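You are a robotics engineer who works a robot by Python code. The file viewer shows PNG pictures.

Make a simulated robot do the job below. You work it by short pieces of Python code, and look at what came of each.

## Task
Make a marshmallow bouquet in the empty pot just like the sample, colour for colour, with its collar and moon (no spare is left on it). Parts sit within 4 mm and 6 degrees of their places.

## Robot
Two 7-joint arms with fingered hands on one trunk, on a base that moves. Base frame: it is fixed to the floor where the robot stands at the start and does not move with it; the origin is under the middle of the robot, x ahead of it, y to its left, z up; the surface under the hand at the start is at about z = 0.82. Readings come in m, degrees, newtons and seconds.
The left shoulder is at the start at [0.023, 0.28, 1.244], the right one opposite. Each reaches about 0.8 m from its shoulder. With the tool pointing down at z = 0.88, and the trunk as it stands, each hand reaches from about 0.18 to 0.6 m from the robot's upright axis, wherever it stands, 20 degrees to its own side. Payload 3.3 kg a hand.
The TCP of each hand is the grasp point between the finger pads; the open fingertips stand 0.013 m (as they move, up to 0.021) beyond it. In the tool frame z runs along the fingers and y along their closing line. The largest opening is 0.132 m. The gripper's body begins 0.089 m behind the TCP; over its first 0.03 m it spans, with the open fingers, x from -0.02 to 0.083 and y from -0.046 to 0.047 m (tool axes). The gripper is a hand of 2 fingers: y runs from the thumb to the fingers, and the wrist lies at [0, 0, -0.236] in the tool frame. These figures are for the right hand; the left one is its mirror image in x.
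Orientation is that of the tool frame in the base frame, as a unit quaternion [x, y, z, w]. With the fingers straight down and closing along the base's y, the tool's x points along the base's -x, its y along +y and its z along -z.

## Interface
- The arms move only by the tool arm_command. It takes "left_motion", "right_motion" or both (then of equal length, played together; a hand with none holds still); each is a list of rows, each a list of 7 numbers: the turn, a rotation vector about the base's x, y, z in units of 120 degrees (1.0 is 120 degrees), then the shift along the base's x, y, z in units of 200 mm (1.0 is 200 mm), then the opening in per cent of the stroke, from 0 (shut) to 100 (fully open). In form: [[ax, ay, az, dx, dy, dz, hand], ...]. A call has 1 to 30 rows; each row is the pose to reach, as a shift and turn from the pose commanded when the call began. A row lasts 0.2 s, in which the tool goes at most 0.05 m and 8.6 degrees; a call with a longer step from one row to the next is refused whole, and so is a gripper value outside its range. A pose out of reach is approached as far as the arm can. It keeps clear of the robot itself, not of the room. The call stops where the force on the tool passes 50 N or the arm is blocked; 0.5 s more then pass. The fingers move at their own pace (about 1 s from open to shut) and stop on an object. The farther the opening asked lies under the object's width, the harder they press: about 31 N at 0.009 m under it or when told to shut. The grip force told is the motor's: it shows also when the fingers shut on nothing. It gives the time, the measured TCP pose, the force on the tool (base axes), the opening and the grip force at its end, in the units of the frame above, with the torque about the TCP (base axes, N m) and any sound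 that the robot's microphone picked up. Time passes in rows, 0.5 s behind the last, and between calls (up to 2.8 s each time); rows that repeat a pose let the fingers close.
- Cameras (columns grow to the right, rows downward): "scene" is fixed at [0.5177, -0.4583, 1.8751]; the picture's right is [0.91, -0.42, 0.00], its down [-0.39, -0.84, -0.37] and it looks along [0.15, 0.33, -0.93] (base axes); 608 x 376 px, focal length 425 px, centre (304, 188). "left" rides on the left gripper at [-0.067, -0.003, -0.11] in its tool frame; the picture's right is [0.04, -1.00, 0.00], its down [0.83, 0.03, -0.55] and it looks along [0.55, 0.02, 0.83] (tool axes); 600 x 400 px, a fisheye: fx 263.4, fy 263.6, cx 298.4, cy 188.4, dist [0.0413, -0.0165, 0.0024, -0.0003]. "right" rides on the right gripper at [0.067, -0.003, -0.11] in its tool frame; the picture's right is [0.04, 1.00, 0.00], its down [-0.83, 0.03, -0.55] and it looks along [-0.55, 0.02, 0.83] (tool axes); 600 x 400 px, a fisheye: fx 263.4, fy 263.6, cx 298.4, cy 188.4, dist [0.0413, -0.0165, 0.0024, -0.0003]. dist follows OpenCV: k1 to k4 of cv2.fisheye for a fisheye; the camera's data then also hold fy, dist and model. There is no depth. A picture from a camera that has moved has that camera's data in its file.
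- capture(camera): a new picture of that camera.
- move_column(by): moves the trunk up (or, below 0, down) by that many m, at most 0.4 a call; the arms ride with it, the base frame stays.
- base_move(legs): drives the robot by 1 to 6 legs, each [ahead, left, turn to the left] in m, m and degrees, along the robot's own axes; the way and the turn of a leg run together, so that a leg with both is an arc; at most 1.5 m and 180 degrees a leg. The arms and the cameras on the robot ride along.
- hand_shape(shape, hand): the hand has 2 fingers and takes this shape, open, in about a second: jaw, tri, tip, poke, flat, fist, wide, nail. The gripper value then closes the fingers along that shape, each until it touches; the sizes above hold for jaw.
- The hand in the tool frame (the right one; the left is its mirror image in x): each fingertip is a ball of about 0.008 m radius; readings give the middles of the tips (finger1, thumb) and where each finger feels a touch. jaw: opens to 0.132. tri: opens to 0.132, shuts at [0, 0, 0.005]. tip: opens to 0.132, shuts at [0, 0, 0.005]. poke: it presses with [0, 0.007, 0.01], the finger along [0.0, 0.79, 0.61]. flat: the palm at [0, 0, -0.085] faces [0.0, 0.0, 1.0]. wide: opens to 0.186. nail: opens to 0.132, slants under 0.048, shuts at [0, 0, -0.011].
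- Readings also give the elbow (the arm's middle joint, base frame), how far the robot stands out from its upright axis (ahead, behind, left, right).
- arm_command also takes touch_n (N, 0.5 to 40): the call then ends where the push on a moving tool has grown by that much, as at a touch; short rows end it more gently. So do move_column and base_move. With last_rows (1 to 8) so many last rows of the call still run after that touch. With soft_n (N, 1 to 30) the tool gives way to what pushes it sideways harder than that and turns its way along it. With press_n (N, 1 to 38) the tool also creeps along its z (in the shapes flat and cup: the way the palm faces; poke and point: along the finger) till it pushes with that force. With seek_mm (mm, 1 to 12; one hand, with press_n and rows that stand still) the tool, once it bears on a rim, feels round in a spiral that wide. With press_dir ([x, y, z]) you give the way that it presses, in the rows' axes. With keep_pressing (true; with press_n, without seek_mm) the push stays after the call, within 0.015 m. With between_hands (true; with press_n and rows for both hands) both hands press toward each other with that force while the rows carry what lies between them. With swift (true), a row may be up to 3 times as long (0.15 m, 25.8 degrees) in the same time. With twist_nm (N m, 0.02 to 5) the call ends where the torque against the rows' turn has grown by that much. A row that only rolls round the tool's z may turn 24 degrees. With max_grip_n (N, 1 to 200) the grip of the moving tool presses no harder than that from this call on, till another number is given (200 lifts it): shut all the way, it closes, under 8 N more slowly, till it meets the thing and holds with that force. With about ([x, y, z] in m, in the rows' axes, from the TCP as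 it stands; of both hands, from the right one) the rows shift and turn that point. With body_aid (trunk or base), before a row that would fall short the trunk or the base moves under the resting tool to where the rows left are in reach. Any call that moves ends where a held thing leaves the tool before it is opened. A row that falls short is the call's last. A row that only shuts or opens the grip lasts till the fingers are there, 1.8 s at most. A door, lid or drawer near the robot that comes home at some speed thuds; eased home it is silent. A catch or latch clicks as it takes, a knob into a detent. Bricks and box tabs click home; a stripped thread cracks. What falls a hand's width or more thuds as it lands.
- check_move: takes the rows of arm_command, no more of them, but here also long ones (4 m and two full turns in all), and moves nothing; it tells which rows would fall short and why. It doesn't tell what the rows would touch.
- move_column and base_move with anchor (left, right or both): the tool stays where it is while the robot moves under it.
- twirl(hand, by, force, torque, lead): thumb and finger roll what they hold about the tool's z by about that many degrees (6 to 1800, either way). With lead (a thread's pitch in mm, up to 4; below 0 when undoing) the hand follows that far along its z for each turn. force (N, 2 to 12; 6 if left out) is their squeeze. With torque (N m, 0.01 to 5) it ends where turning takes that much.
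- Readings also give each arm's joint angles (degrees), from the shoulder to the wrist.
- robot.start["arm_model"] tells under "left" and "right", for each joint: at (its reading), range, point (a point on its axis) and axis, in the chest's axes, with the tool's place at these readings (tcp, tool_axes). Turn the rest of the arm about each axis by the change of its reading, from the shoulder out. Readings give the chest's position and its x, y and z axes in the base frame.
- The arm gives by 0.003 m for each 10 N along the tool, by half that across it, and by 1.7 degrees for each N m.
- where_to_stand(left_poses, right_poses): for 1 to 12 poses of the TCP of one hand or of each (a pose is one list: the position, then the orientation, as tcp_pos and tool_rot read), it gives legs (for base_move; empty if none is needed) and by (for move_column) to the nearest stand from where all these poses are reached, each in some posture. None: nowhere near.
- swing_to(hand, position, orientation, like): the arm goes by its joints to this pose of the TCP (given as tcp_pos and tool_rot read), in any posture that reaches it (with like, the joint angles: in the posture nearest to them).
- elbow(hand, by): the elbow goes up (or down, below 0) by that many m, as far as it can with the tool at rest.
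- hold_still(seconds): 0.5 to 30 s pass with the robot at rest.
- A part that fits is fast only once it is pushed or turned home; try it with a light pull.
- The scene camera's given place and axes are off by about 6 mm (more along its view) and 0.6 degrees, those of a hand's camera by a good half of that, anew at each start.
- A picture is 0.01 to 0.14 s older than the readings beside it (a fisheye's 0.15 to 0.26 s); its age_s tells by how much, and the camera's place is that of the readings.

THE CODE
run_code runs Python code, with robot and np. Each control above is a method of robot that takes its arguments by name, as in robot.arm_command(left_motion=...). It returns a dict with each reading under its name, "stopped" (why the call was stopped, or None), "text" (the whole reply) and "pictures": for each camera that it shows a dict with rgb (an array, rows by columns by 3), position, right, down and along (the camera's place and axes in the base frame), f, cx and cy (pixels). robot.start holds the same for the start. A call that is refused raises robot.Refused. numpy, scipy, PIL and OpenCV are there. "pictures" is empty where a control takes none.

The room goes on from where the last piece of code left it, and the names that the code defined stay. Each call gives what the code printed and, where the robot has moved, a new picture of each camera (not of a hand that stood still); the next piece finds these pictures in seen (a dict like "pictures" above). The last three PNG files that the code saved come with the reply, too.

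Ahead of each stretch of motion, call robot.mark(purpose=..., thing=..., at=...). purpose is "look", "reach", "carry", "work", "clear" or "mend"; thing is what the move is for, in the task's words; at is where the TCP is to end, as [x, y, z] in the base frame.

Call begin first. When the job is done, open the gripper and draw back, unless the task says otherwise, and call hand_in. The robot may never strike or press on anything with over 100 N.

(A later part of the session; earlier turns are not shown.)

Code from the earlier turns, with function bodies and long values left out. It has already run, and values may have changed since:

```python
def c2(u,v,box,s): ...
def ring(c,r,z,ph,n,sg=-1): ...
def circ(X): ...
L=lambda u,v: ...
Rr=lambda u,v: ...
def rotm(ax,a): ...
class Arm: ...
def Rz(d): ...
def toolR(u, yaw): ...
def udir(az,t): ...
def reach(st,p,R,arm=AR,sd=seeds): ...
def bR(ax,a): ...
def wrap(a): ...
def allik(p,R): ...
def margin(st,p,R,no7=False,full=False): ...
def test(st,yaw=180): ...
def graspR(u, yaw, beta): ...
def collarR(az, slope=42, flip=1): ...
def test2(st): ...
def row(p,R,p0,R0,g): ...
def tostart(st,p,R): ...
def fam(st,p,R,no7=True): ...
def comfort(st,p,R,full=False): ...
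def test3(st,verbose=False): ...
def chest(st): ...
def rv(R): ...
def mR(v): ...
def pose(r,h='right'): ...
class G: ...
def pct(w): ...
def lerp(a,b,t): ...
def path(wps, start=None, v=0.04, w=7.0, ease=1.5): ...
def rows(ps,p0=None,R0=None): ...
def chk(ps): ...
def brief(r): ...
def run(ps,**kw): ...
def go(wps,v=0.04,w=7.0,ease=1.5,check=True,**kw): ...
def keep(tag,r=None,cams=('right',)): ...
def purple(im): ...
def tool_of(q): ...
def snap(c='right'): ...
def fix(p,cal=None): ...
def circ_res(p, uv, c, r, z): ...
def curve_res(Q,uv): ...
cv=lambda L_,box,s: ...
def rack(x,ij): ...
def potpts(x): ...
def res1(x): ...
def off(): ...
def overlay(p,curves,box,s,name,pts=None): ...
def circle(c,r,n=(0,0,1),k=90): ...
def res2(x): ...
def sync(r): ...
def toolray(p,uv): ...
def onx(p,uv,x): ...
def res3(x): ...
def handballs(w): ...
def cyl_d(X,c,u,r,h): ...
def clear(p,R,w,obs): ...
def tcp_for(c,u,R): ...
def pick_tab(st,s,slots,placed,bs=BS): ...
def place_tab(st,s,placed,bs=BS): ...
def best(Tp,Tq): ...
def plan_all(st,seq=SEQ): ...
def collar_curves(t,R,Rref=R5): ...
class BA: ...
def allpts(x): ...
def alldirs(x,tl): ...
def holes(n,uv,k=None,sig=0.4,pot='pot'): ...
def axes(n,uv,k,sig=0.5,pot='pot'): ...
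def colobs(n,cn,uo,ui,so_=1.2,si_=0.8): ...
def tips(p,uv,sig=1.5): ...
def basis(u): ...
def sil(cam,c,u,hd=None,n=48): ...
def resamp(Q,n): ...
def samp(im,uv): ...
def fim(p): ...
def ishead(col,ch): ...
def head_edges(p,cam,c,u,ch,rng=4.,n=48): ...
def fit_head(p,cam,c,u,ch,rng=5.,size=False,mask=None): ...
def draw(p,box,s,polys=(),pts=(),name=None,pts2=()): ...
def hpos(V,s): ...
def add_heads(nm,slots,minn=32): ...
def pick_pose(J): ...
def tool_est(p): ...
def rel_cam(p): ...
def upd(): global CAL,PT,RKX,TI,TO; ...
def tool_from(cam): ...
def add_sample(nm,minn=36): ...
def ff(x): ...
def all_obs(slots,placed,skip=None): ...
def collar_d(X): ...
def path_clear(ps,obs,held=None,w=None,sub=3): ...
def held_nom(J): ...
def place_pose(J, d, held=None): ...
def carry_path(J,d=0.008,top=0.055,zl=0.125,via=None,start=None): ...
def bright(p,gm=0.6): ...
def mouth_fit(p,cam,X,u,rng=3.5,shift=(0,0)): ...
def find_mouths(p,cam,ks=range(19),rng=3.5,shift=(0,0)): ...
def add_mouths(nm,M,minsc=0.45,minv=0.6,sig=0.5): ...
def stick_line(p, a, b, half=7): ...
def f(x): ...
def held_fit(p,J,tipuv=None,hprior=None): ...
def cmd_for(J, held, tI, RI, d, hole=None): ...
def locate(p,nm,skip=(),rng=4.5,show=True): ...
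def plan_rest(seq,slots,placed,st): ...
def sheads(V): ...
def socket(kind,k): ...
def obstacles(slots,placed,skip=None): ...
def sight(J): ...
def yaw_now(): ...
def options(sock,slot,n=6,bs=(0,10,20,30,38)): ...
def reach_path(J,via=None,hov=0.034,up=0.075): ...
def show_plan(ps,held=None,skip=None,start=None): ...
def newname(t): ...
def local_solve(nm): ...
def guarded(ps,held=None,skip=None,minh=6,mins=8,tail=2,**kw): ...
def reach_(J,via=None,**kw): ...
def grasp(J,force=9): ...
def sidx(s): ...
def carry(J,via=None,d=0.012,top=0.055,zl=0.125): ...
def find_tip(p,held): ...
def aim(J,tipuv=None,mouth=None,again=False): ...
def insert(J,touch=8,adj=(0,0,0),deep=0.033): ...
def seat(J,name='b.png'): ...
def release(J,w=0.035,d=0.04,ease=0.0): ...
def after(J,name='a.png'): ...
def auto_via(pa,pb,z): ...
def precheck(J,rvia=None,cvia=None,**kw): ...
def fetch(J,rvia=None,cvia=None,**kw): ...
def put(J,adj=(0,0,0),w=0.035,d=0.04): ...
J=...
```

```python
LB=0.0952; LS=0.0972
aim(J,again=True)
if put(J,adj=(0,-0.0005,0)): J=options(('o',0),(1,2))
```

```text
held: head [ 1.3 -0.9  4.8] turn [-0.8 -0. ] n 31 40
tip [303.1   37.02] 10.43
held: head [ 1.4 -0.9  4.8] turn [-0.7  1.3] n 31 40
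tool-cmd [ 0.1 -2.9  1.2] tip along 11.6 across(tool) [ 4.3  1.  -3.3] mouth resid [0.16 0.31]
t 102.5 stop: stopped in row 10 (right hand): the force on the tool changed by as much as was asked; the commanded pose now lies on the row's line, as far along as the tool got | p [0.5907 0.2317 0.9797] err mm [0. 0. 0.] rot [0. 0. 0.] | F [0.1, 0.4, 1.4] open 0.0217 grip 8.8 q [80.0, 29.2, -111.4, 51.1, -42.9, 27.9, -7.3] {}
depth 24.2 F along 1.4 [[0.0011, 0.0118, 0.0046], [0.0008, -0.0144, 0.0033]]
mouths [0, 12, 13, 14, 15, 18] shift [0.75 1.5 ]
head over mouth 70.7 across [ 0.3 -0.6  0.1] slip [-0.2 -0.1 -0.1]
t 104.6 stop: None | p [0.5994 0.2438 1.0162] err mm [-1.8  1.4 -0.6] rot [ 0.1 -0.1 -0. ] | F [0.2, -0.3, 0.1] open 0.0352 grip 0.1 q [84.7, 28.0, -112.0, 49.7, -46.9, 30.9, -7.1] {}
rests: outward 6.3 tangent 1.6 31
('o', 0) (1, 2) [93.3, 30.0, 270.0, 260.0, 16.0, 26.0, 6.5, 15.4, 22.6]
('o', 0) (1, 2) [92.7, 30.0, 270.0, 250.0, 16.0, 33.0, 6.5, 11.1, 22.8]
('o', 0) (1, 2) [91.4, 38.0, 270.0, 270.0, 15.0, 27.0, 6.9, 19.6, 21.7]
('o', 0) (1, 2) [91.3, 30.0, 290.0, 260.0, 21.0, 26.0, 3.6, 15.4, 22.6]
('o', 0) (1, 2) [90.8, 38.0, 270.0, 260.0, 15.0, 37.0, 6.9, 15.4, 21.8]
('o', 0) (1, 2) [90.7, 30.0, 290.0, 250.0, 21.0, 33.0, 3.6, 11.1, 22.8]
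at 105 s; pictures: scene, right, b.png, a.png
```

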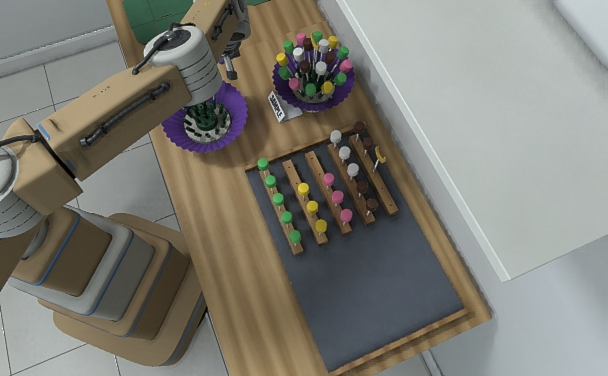

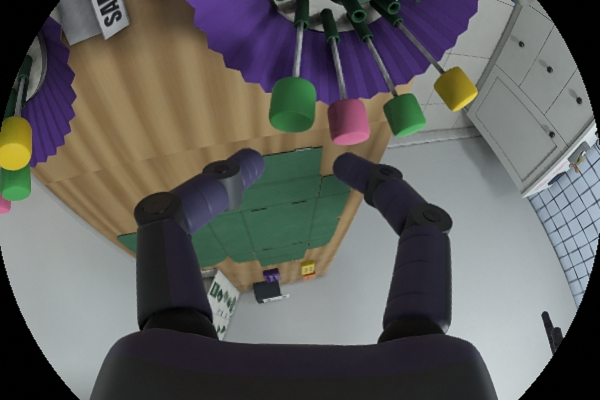

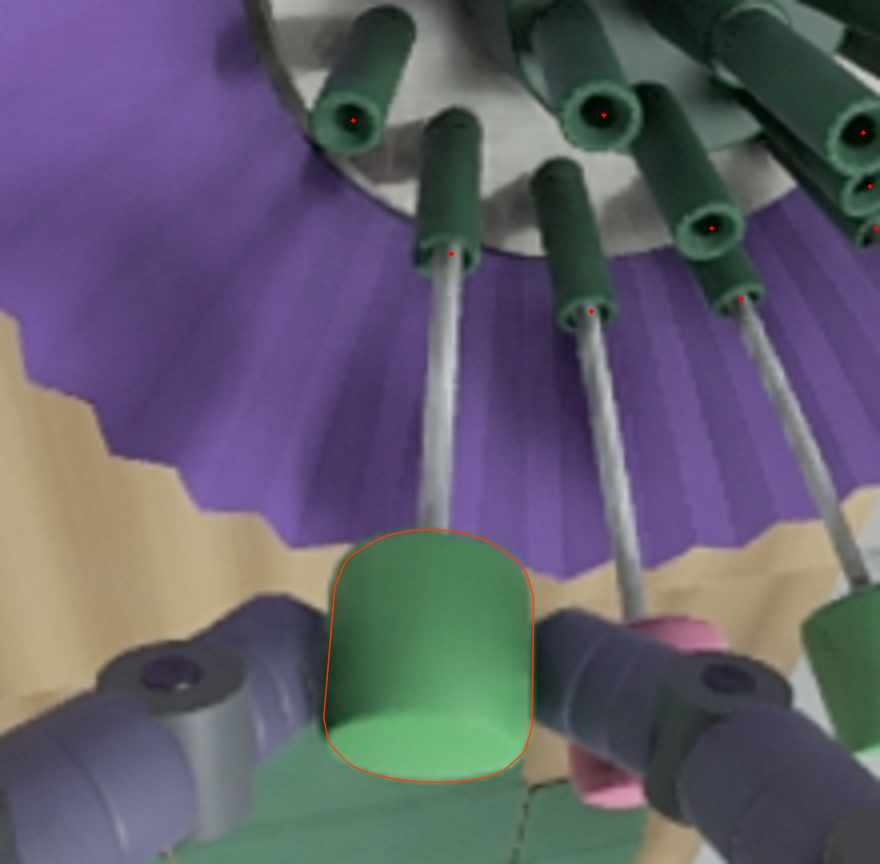

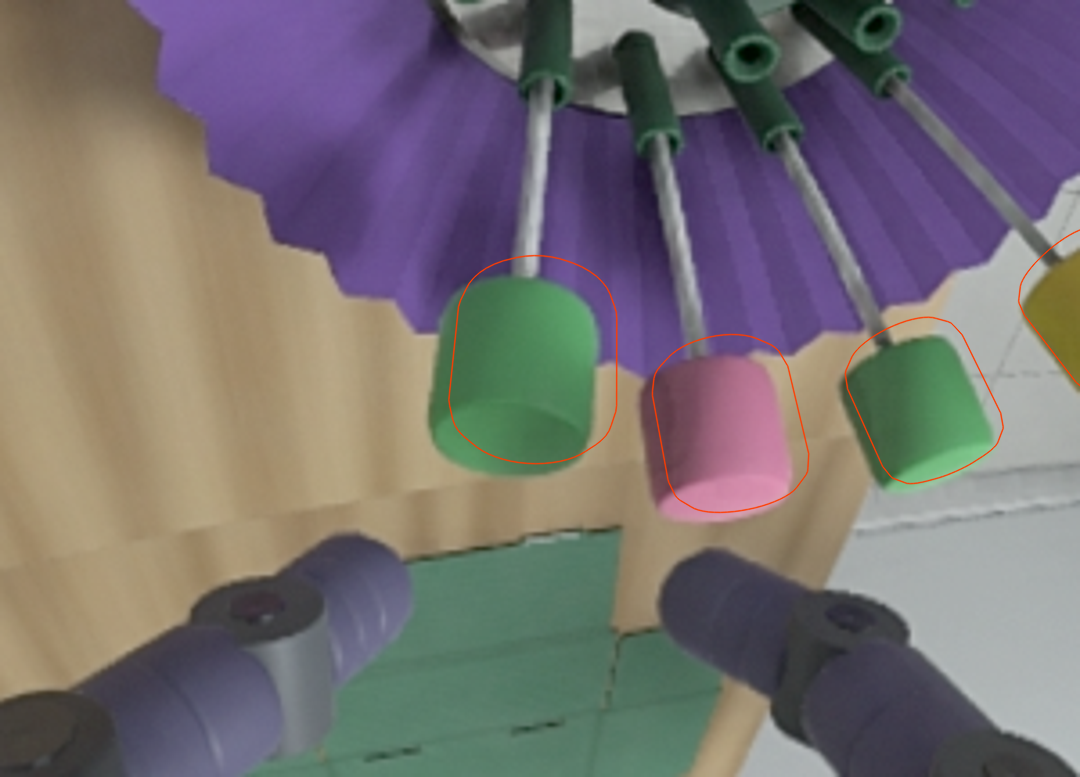

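```python
fetch(J,rvia=[(0.15,[0.615,0.185,1.045])],cvia=[0.65,0.07,1.06])
```

```text
12 rows; hand [23, 33, 59, 76, 78, 85, 69, 65, 60, 41, 23, 18] 
17 rows; hand [13, 16, 23, 34, 54, 83, 99, 99, 99, 99, 92, 82, 76, 67, 47, 34, 30] stick [20, 20, 21, 28, 33, 37, 37, 31, 24, 32, 42, 35, 37, 36, 26, 26, 26]
19 every row is in reach
12 rows; hand [23, 33, 59, 76, 78, 85, 69, 65, 60, 41, 23, 18] 
t 108.0 stop: None | p [ 0.6778 -0.1296  0.9652] err mm [-0.8  0.5 -1.4] rot [-0.   0.1 -0.3] | F [0.1, 0.9, 0.2] open 0.0382 grip 0.1 q [71.2, 82.2, -115.4, 70.0, -24.9, 33.6, -42.7] {}
heads 6 target n 31 resid px [0.21 0.15] tool-cmd [-1.7  0.4  0.7]
t 110.7 stop: None | p [ 0.6801 -0.1278  0.9291] err mm [-0.3  2.1 -1.8] rot [-0.   0.1 -0.3] | F [0.4, -0.2, -0.9] open 0.0242 grip 9.6 q [65.7, 76.2, -121.6, 63.4, -10.9, 36.4, -35.6] {}
touch [[0.0011, 0.0118, 0.0039], [0.0007, -0.0137, 0.0029]]
17 rows; hand [11, 14, 22, 33, 52, 81, 99, 99, 99, 99, 92, 82, 76, 67, 47, 34, 30] stick [20, 20, 21, 28, 33, 37, 38, 31, 24, 32, 42, 34, 37, 36, 26, 26, 26]
t 114.7 stop: None | p [0.6262 0.2016 1.0146] err mm [-0.2  2.4 -0.2] rot [-0.   0.2 -0. ] | F [0.4, 0.6, -0.1] open 0.0238 grip 9.2 q [83.7, 31.1, -111.0, 43.2, -51.9, 36.9, -6.2] {}
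mouths [0, 11, 12, 13, 15, 18] shift [-1.    0.25]
held: head [ 1.2 -0.9  4.8] turn [0.3 0. ] n 40 36
tip [300.08  51.84] 8.56
held: head [ 1.2 -0.9  4.8] turn [0.4 1.2] n 40 36
tool-cmd [0.1 0.8 1.9] tip along 13.9 across(tool) [ 1.4  0.2 -0.8] mouth resid [-0.13 -0.14]
at 115 s; pictures: scene, right, a.png
```

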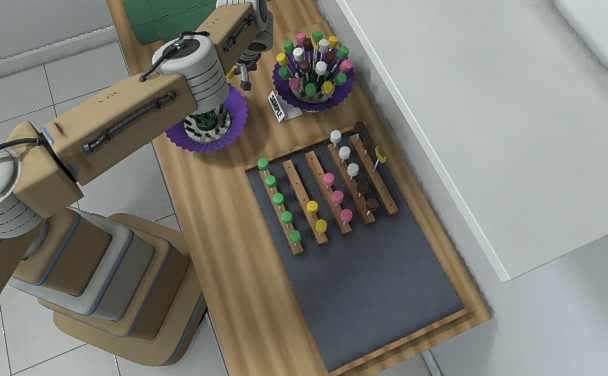

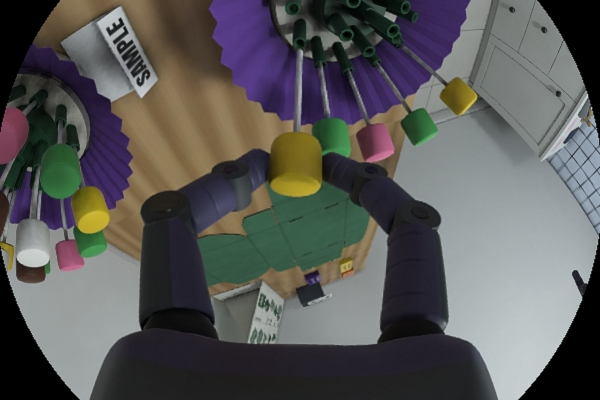

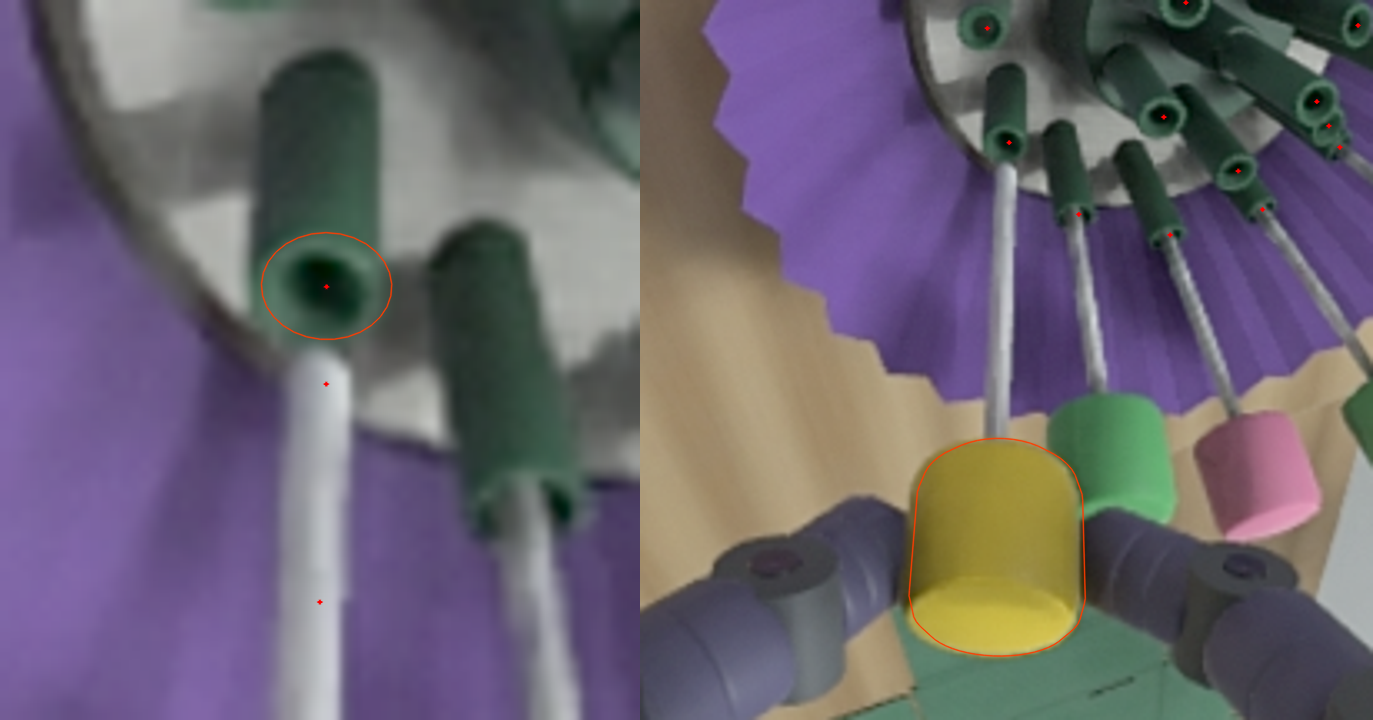

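```python
if put(J,adj=(0,-0.0003,0)): 
    J=options(('o',11),(0,4),4); options(('o',5),(0,4),3); options(('o',11),(0,3),3)
```

```text
t 117.6 stop: stopped in row 10 (right hand): the force on the tool changed by as much as was asked; the commanded pose now lies on the row's line, as far along as the tool got | p [0.6127 0.197  0.9773] err mm [0. 0. 0.] rot [0. 0. 0.] | F [1.0, -0.9, 1.5] open 0.024 grip 9.2 q [77.8, 33.5, -106.8, 47.4, -47.6, 31.0, -5.7] {}
depth 26.0 F along 1.7 [[0.001, 0.0121, 0.0032], [0.0004, -0.0147, 0.0035]]
mouths [11, 12, 13, 15, 16, 17, 18] shift [-0.75 -0.25]
head over mouth 70.2 across [ 1.6  0.4 -0.7] slip [-0.3 -0.5 -0.2]
t 120.2 stop: None | p [0.6266 0.1979 1.0133] err mm [-0.5 -3.2 -1.1] rot [0. 0. 0.] | F [-0.7, 0.1, -0.1] open 0.036 grip 0.1 q [82.9, 33.3, -108.3, 46.0, -51.7, 34.2, -6.4] {}
rests: outward 5.1 tangent 0.0 30
('o', 11) (0, 4) [106.7, 10.0, 230.0, 230.0, 24.0, 22.0, 12.9, 15.3, 24.3]
('o', 11) (0, 4) [106.5, 10.0, 240.0, 230.0, 23.0, 22.0, 19.1, 15.3, 24.3]
('o', 11) (0, 4) [106.3, 10.0, 250.0, 230.0, 23.0, 22.0, 25.0, 15.3, 24.3]
('o', 11) (0, 4) [106.1, 10.0, 230.0, 220.0, 24.0, 23.0, 12.9, 11.1, 24.5]
('o', 5) (0, 4) [104.0, 10.0, 290.0, 290.0, 24.0, 20.0, 23.4, 11.7, 24.5]
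('o', 5) (0, 4) [103.8, 10.0, 280.0, 290.0, 24.0, 20.0, 29.2, 11.7, 24.5]
('o', 5) (0, 4) [103.7, 10.0, 280.0, 280.0, 24.0, 19.0, 29.2, 16.0, 24.3]
('o', 11) (0, 3) [99.6, 10.0, 310.0, 230.0, 21.0, 22.0, 11.3, 15.3, 24.3]
('o', 11) (0, 3) [99.0, 10.0, 310.0, 220.0, 21.0, 23.0, 11.3, 11.1, 24.5]
('o', 11) (0, 3) [98.9, 10.0, 230.0, 230.0, 14.0, 22.0, 12.9, 15.3, 24.3]
at 120 s; pictures: scene, right, b.png, a.png
```

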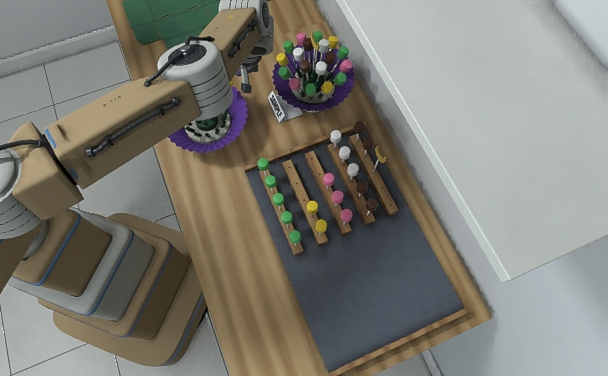

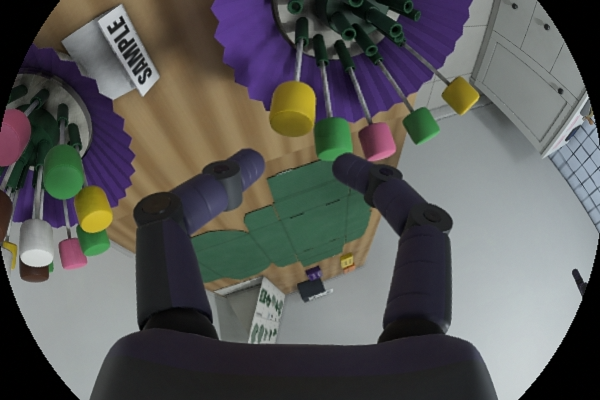

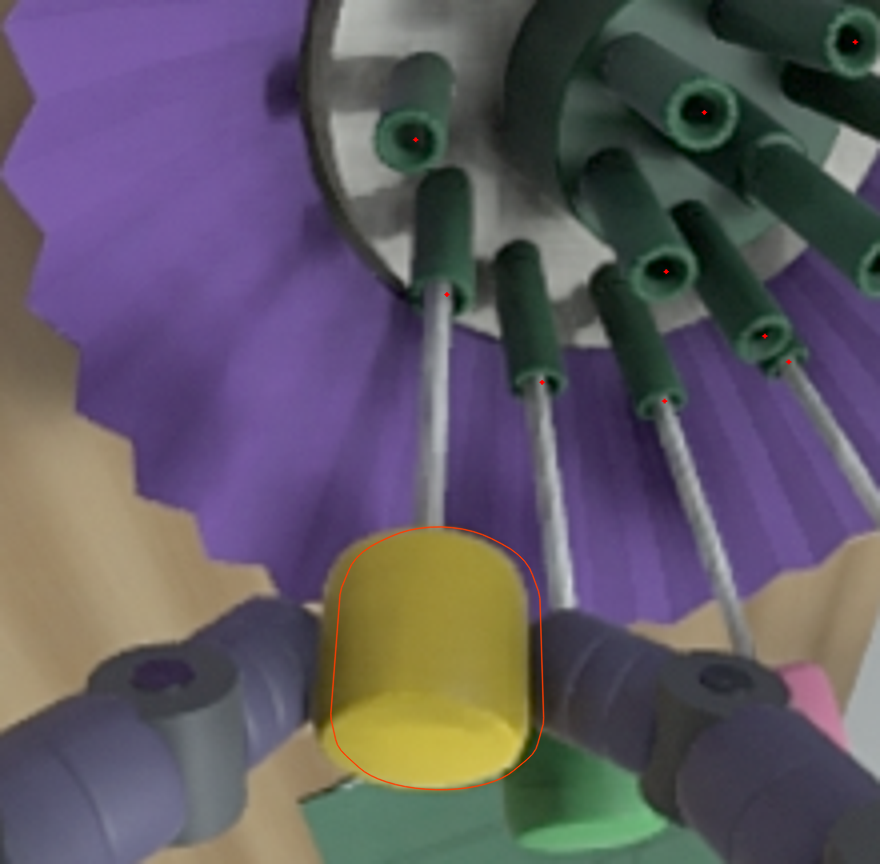

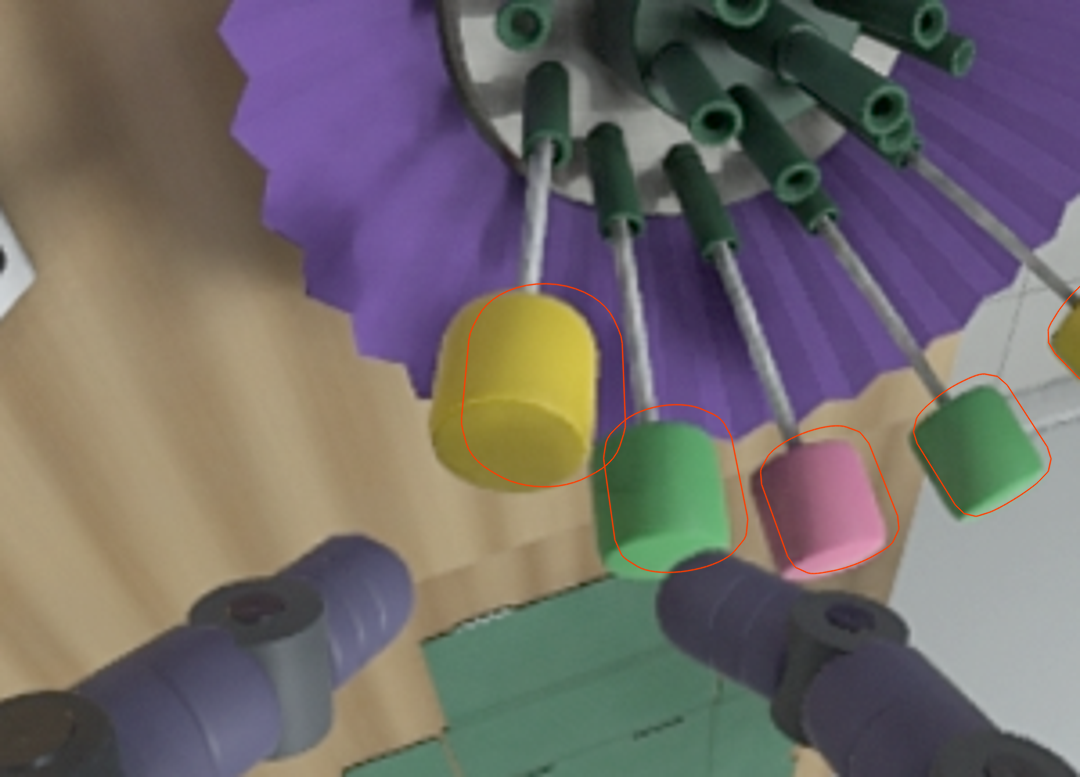

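```python
J.update(y1=240,y2=230)
fetch(J,rvia=[(0.2,[0.628,0.15,1.04])],cvia=None)
```

```text
9 rows; hand [21, 31, 52, 79, 76, 56, 38, 23, 18] 
13 rows; hand [18, 20, 24, 33, 52, 83, 99, 99, 92, 67, 47, 34, 29] stick [20, 20, 21, 29, 34, 38, 61, 35, 31, 36, 26, 26, 26]
15 every row is in reach
9 rows; hand [21, 31, 52, 79, 76, 56, 38, 23, 18] 
t 123.1 stop: None | p [ 0.6155 -0.0287  0.9662] err mm [-0.1 -1.4 -0.8] rot [ 0.   0.1 -0.1] | F [0.4, 0.2, -0.1] open 0.0396 grip 0.1 q [81.4, 70.3, -109.8, 99.0, -52.7, -9.3, 11.5] {}
heads 5 target n 41 resid px [ 0.07 -0.17] tool-cmd [-1.9 -2.3 -0. ]
t 125.8 stop: None | p [ 0.6167 -0.0265  0.9316] err mm [-1.  -1.7 -0.4] rot [ 0.1 -0.  -0. ] | F [-0.1, -0.4, 1.1] open 0.0241 grip 8.6 q [75.8, 66.8, -110.7, 93.5, -46.3, -9.5, 9.4] {}
touch [[-0.0008, 0.0118, 0.0049], [-0.0012, -0.0141, 0.0033]]
13 rows; hand [21, 23, 27, 34, 53, 82, 99, 99, 91, 67, 46, 34, 29] stick [22, 22, 23, 30, 37, 40, 60, 35, 31, 36, 26, 26, 26]
t 129.6 stop: None | p [0.6263 0.1477 1.0155] err mm [-1.2 -2.   0.7] rot [-0.1 -0.1  0. ] | F [0.2, 0.1, 0.3] open 0.0237 grip 9.0 q [85.3, 29.3, -111.6, 38.8, -66.9, 34.7, 11.8] {}
mouths [6, 9, 10, 11, 12, 13, 14, 15, 16, 17, 18] shift [ 1.5  -0.25]
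held: head [ 0.6 -0.9  5.8] turn [0.1 0.1] n 38 23
tip [298.56  90.56] 6.0
held: head [ 0.6 -0.9  5.8] turn [0.1 0.6] n 38 23
tool-cmd [ 0.2 -2.   2.6] tip along 13.8 across(tool) [ 2.3 -1.8 -0.4] mouth resid [0.02 0.05]
at 130 s; pictures: scene, right, a.png
```

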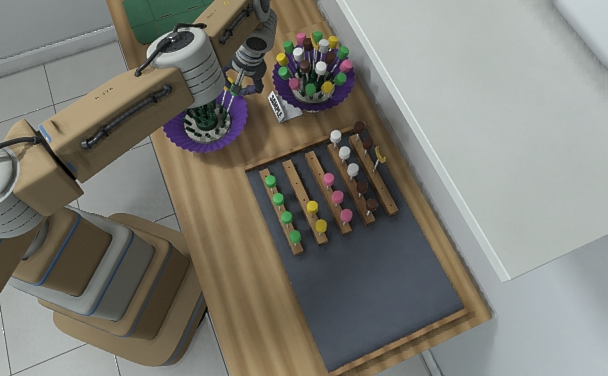

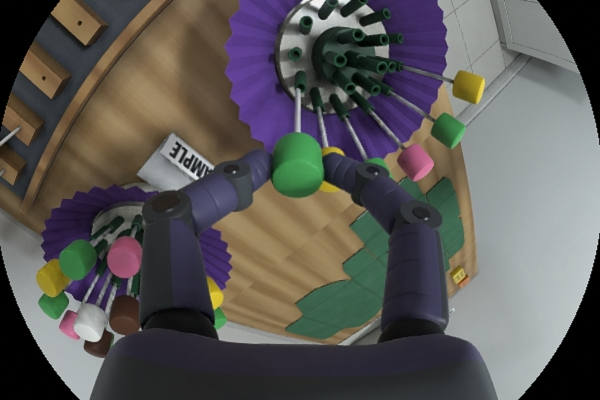

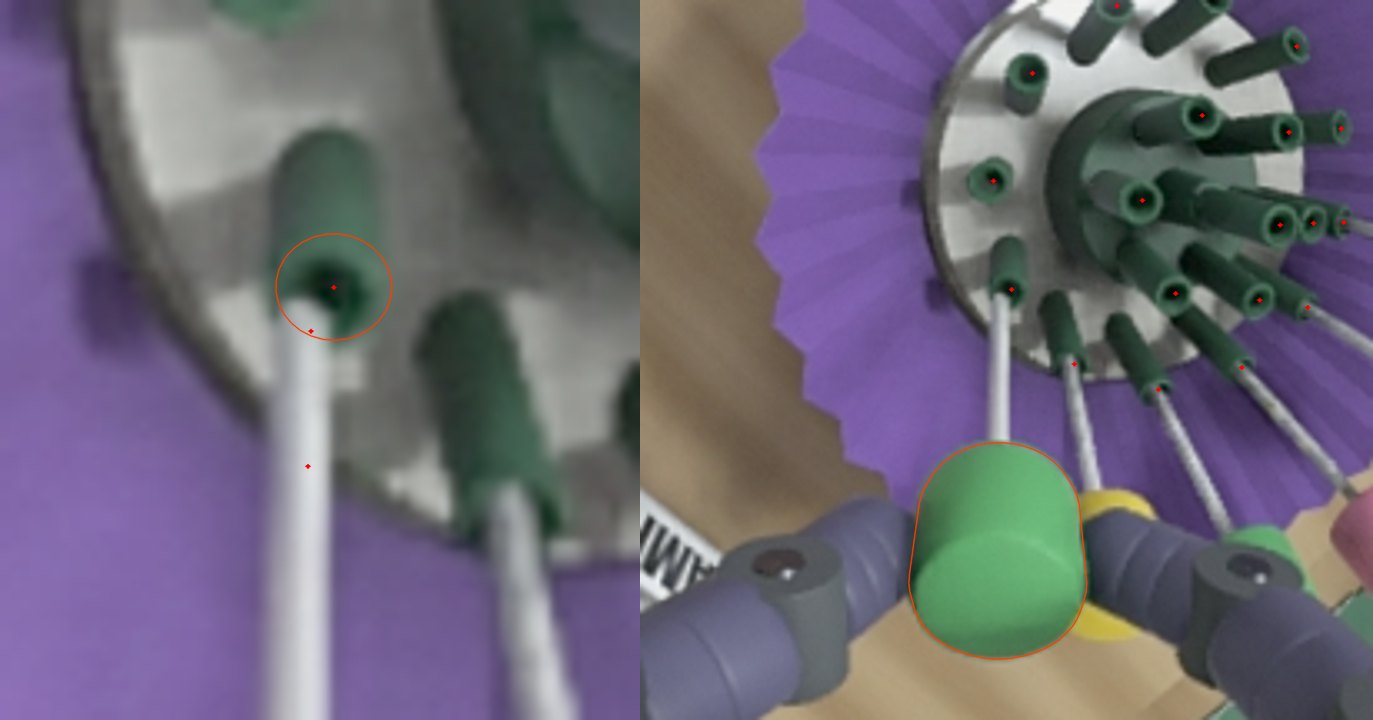

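```python
if put(J): J=options(('o',5),(0,3),5)
```

```text
t 132.4 stop: stopped in row 10 (right hand): the force on the tool changed by as much as was asked; the commanded pose now lies on the row's line, as far along as the tool got | p [0.6115 0.1541 0.9804] err mm [0. 0. 0.] rot [0. 0. 0.] | F [0.5, -0.1, -0.3] open 0.0231 grip 8.8 q [80.1, 29.9, -107.5, 41.3, -63.0, 29.7, 13.7] {}
depth 24.7 F along -0.1 [[0.0001, 0.0134, 0.005], [0.0001, -0.0129, 0.0045]]
mouths [6, 9, 10, 12, 13, 14, 15, 16, 17, 18] shift [ 0.5 -0.5]
head over mouth 72.4 across [-1.6 -0.5  0.6] slip [-0.2  0.8 -0.1]
t 134.5 stop: None | p [0.6266 0.15   1.015 ] err mm [ 0.6 -0.4 -2.5] rot [0. 0. 0.] | F [0.2, 0.6, -0.5] open 0.0351 grip 0.0 q [85.1, 29.7, -110.5, 39.1, -67.0, 33.9, 11.6] {}
rests: outward 4.7 tangent 2.3 40
('o', 5) (0, 3) [99.5, 10.0, 310.0, 290.0, 21.0, 20.0, 11.3, 11.7, 24.5]
('o', 5) (0, 3) [99.4, 10.0, 310.0, 300.0, 21.0, 20.0, 11.3, 7.6, 24.8]
('o', 5) (0, 3) [99.1, 0.0, 230.0, 230.0, 18.0, 15.0, 15.8, 22.5, 25.7]
('o', 5) (0, 3) [98.8, 10.0, 300.0, 290.0, 19.0, 20.0, 17.5, 11.7, 24.5]
('o', 5) (0, 3) [98.8, 0.0, 220.0, 220.0, 18.0, 15.0, 9.8, 18.3, 26.0]
at 134 s; pictures: scene, right, b.png, a.png
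```

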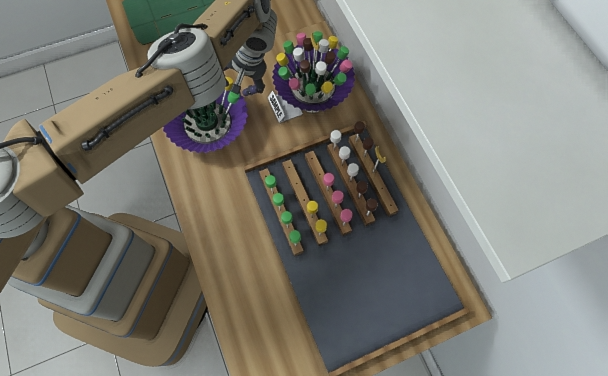

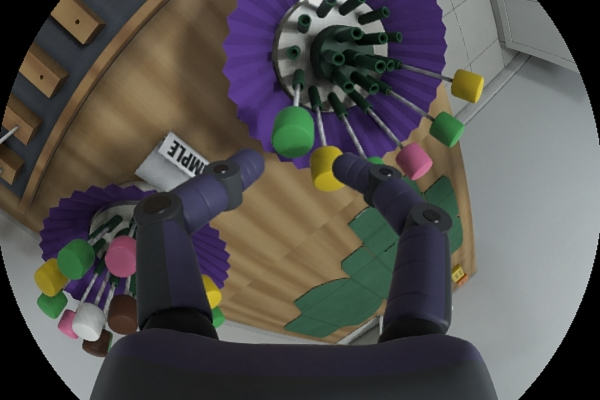

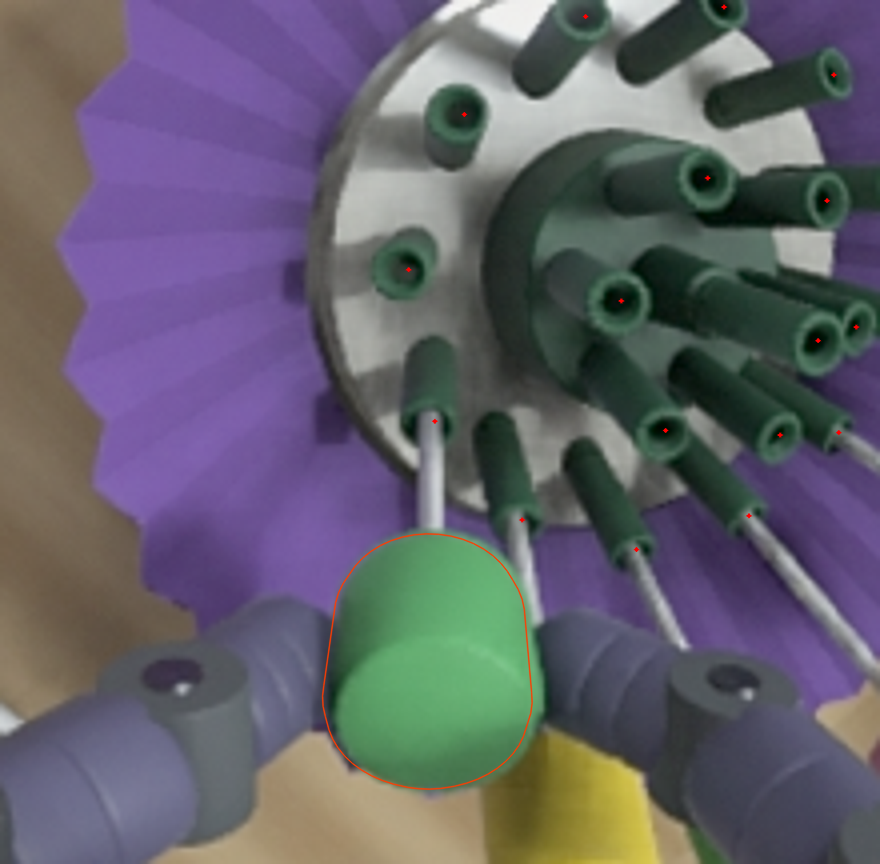

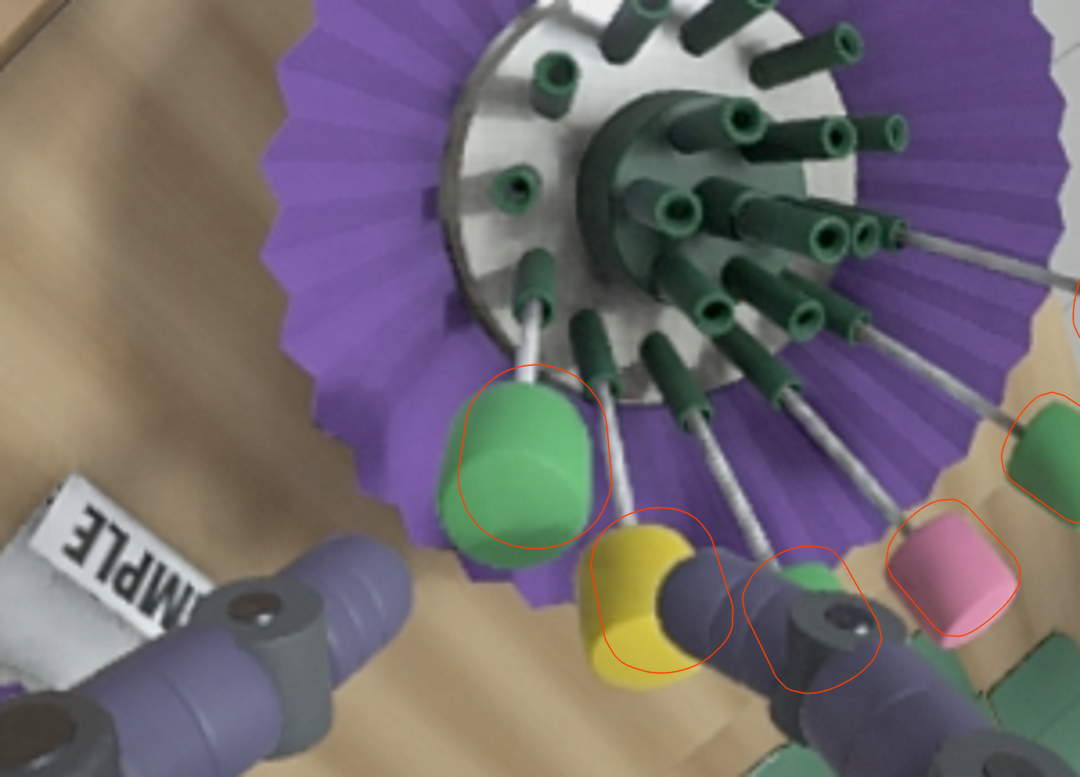

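```python
J.update(b=10,y1=240,y2=255)
fetch(J,rvia=[(0.2,[0.625,0.10,1.035])],cvia=[0.49,0.10,1.065])
```

```text
9 rows; hand [23, 30, 48, 76, 72, 55, 38, 22, 18] 
17 rows; hand [18, 20, 24, 33, 53, 84, 99, 99, 99, 99, 99, 99, 81, 70, 51, 40, 36] stick [20, 20, 21, 29, 33, 36, 53, 79, 51, 37, 38, 42, 36, 34, 26, 26, 26]
17 every row is in reach
9 rows; hand [23, 30, 48, 76, 72, 55, 38, 22, 18] 
t 137.3 stop: None | p [ 0.6146 -0.0766  0.9681] err mm [0.4 0.4 1.1] rot [ 0.3  0.3 -0.3] | F [0.2, -0.1, -0.7] open 0.0392 grip 0.1 q [74.4, 78.8, -103.2, 100.7, -52.1, -8.7, 4.7] {}
heads 8 target n 38 resid px [ 0.03 -0.04] tool-cmd [-0.6 -1.5  1.4]
t 140.1 stop: None | p [ 0.6159 -0.0742  0.9278] err mm [ 0.9  1.  -2.8] rot [ 0.3  0.3 -0.3] | F [-0.2, 0.3, 0.2] open 0.0217 grip 9.1 q [68.5, 74.6, -105.0, 94.9, -44.4, -8.8, 2.7] {}
touch [[0.0013, 0.0123, 0.0049], [0.0008, -0.0128, 0.0039]]
17 rows; hand [19, 21, 25, 33, 52, 83, 99, 99, 99, 99, 99, 99, 81, 70, 51, 40, 36] stick [22, 22, 22, 29, 35, 38, 54, 78, 50, 37, 38, 42, 36, 34, 26, 26, 26]
t 144.6 stop: None | p [0.4347 0.1972 1.0135] err mm [-1.5 -0.8 -1.1] rot [ 0.3  0.5 -0.1] | F [0.7, -0.3, -0.9] open 0.0218 grip 8.8 q [98.7, -0.4, -126.9, 105.5, -70.0, -17.2, 74.2] {}
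mouths [5, 6, 7, 8, 14, 15, 16] shift [ 0.5  -2.25]
held: head [ 1.1 -0.4  5.5] turn [0.4 0.1] n 27 23
tip [298.64  90.03] 2.74
held: head [ 1.1 -0.4  5.5] turn [0.4 0.6] n 27 23
tool-cmd [-1.8 -1.5 -0.5] tip along 11.5 across(tool) [ 2.3  1.6 -0.4] mouth resid [-0.68 -0.62]
at 145 s; pictures: scene, right, a.png
```

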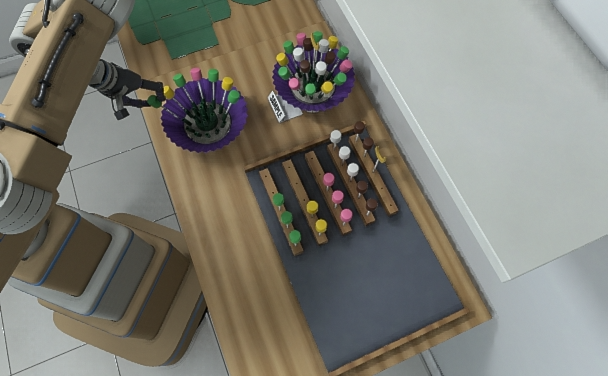

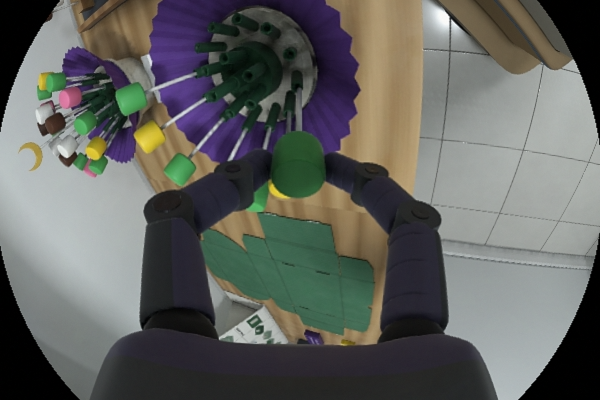

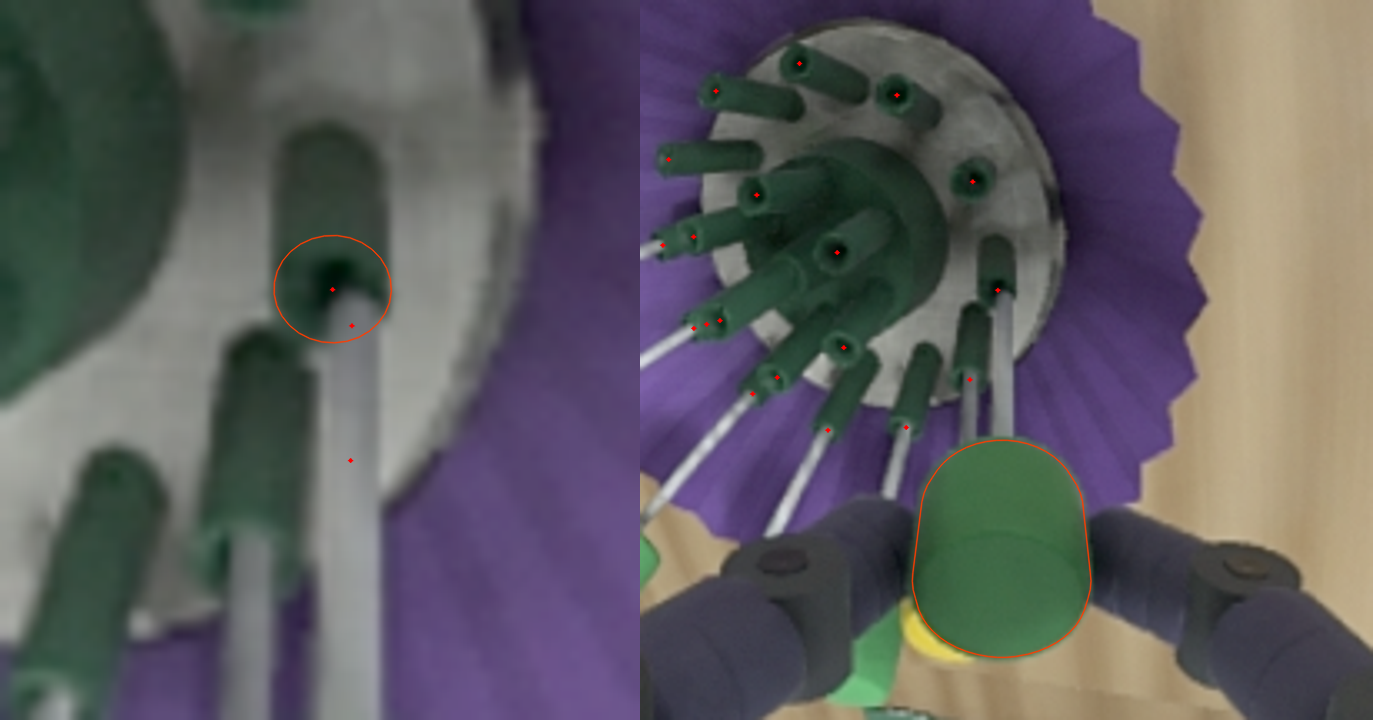

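```python
if put(J): J=options(('o',6),(2,2),5)
```

```text
t 147.5 stop: stopped in row 10 (right hand): the force on the tool changed by as much as was asked; the commanded pose now lies on the row's line, as far along as the tool got | p [0.4534 0.1957 0.9765] err mm [0. 0. 0.] rot [0. 0. 0.] | F [-1.6, 0.9, 1.5] open 0.0223 grip 9.0 q [91.2, 2.1, -128.2, 98.3, -67.9, -22.9, 66.9] {}
depth 29.7 F along 2.1 [[0.0009, 0.0135, 0.0053], [0.0012, -0.0129, 0.0044]]
mouths [6, 7, 8, 14, 15, 16] shift [-0.5   -0.625]
head over mouth 67.9 across [2.4 1.9 0.7] slip [-0.8  0.1 -0.5]
t 149.6 stop: None | p [0.4392 0.1982 1.0131] err mm [ 0.3 -1.2 -0.5] rot [-0.  -0.1  0.1] | F [0.0, -0.3, 0.3] open 0.0363 grip 0.2 q [95.9, 1.2, -123.9, 103.9, -73.4, -19.3, 72.2] {}
rests: outward 3.9 tangent -0.2 26
('o', 6) (2, 2) [99.4, 10.0, 250.0, 260.0, 22.0, 14.0, 12.3, 22.5, 24.9]
('o', 6) (2, 2) [99.3, 10.0, 250.0, 310.0, 22.0, 17.0, 12.3, 16.0, 24.3]
('o', 6) (2, 2) [98.9, 10.0, 250.0, 270.0, 22.0, 15.0, 12.3, 26.5, 24.6]
('o', 6) (2, 2) [98.9, 10.0, 250.0, 300.0, 22.0, 16.0, 12.3, 20.2, 24.3]
('o', 6) (2, 2) [98.8, 10.0, 250.0, 250.0, 22.0, 13.0, 12.3, 18.3, 25.3]
at 150 s; pictures: scene, right, b.png, a.png
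```

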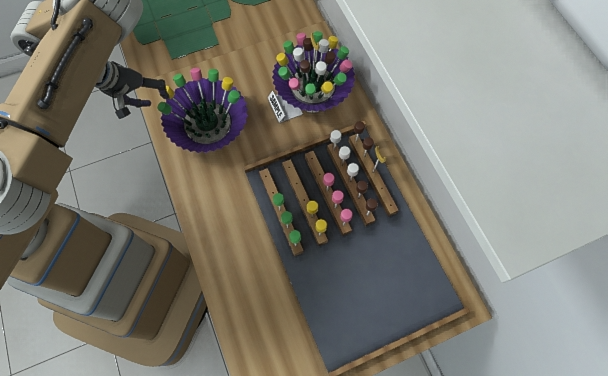

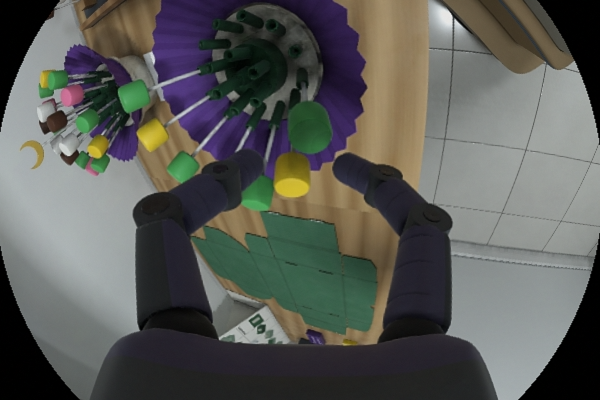

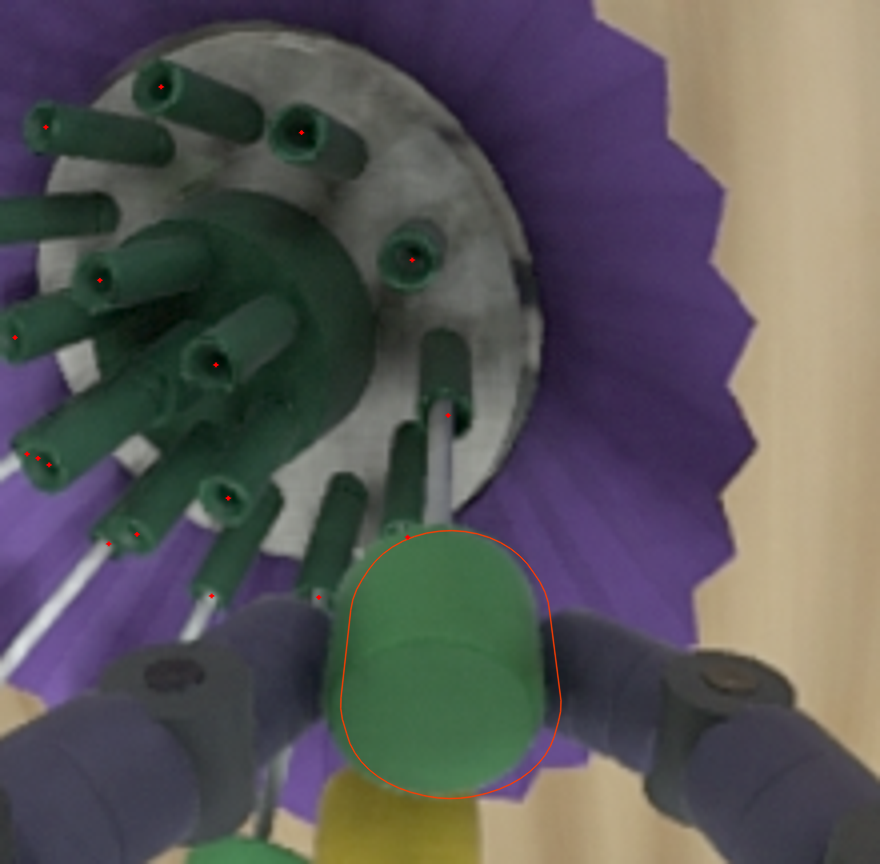

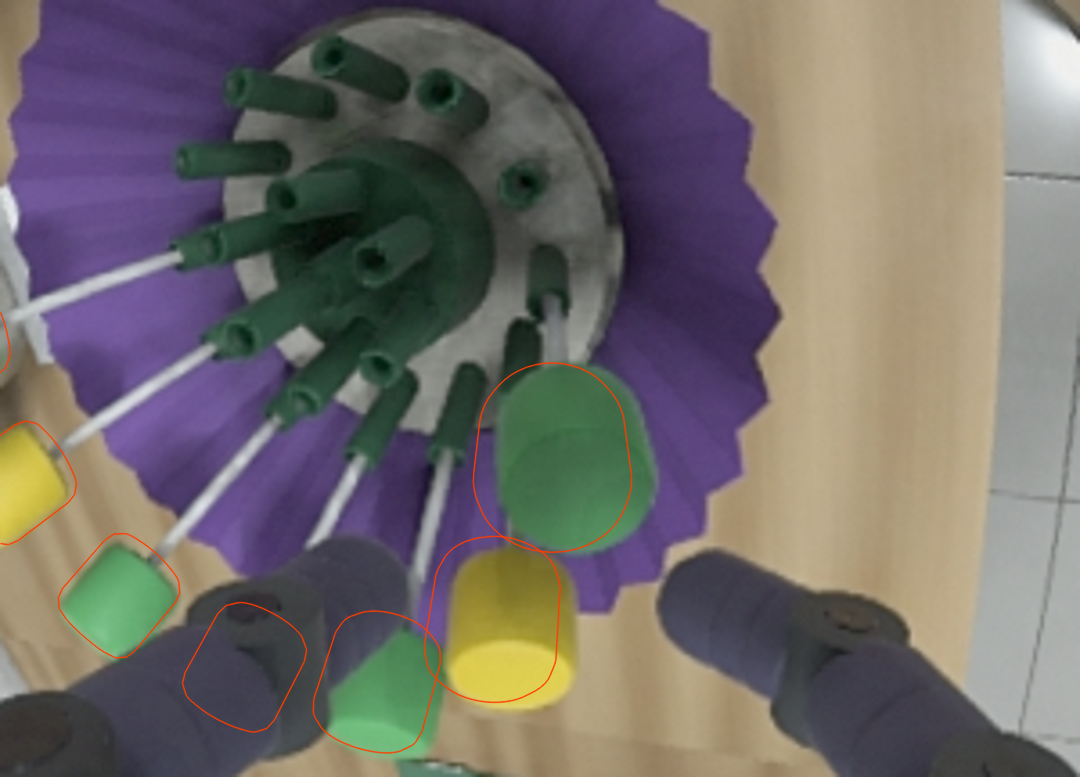

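```python
J.update(b=10,y1=250,y2=275)
fetch(J,rvia=[(0.15,[0.47,0.14,1.04])],cvia=[0.53,0.03,1.065])
```

```text
14 rows; hand [17, 19, 36, 67, 89, 86, 88, 99, 94, 69, 55, 39, 23, 18] 
19 rows; hand [18, 21, 27, 36, 56, 86, 99, 99, 99, 99, 99, 99, 99, 99, 89, 71, 53, 41, 37] stick [20, 20, 21, 29, 34, 37, 53, 74, 72, 78, 78, 52, 38, 38, 47, 36, 26, 26, 26]
21 every row is in reach
14 rows; hand [17, 19, 36, 67, 89, 86, 88, 99, 94, 69, 55, 39, 23, 18] 
t 152.9 stop: None | p [ 0.7487 -0.1308  0.965 ] err mm [ 4. -1. -2.] rot [-0.   0.   0.2] | F [-0.2, -0.6, -0.1] open 0.0401 grip 0.1 q [83.2, 63.2, -125.3, 50.8, -43.9, 26.5, -24.8] {}
heads 4 target n 43 resid px [ 0.16 -0.12] tool-cmd [ 2.4 -0.9 -0.1]
t 155.9 stop: None | p [ 0.7449 -0.1291  0.9318] err mm [ 2.5 -0.4 -0.4] rot [-0.1 -0.   0.2] | F [1.1, -0.3, 0.0] open 0.022 grip 8.8 q [75.3, 60.2, -123.5, 46.5, -38.1, 27.7, -22.6] {}
touch [[0.0, 0.0127, 0.0048], [0.0012, -0.0131, 0.005]]
19 rows; hand [19, 22, 27, 35, 55, 85, 99, 99, 99, 99, 99, 99, 99, 99, 89, 71, 52, 41, 37] stick [21, 21, 22, 29, 35, 38, 54, 73, 72, 78, 77, 51, 38, 38, 47, 36, 26, 26, 26]
t 160.9 stop: None | p [0.4374 0.1463 1.0146] err mm [ 0.4 -0.5  0.1] rot [ 0.2  0.1 -0. ] | F [0.2, 0.6, -0.8] open 0.0218 grip 8.9 q [94.6, 16.4, -126.9, 126.3, -68.8, -40.5, 57.7] {}
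mouths [6, 7, 8, 15, 16, 18] shift [ 0.5  -0.25]
held: head [0.8 0.1 4.6] turn [ 1.  -0.1] n 36 23
tip [297.99  90.85] 2.74
held: head [0.8 0.1 4.6] turn [1.  0.5] n 36 23
tool-cmd [ 0.4 -1.5  0.4] tip along 12.8 across(tool) [ 1.9 -1.5 -0.4] mouth resid [-0.15 -0.32]
at 161 s; pictures: scene, right, a.png
```

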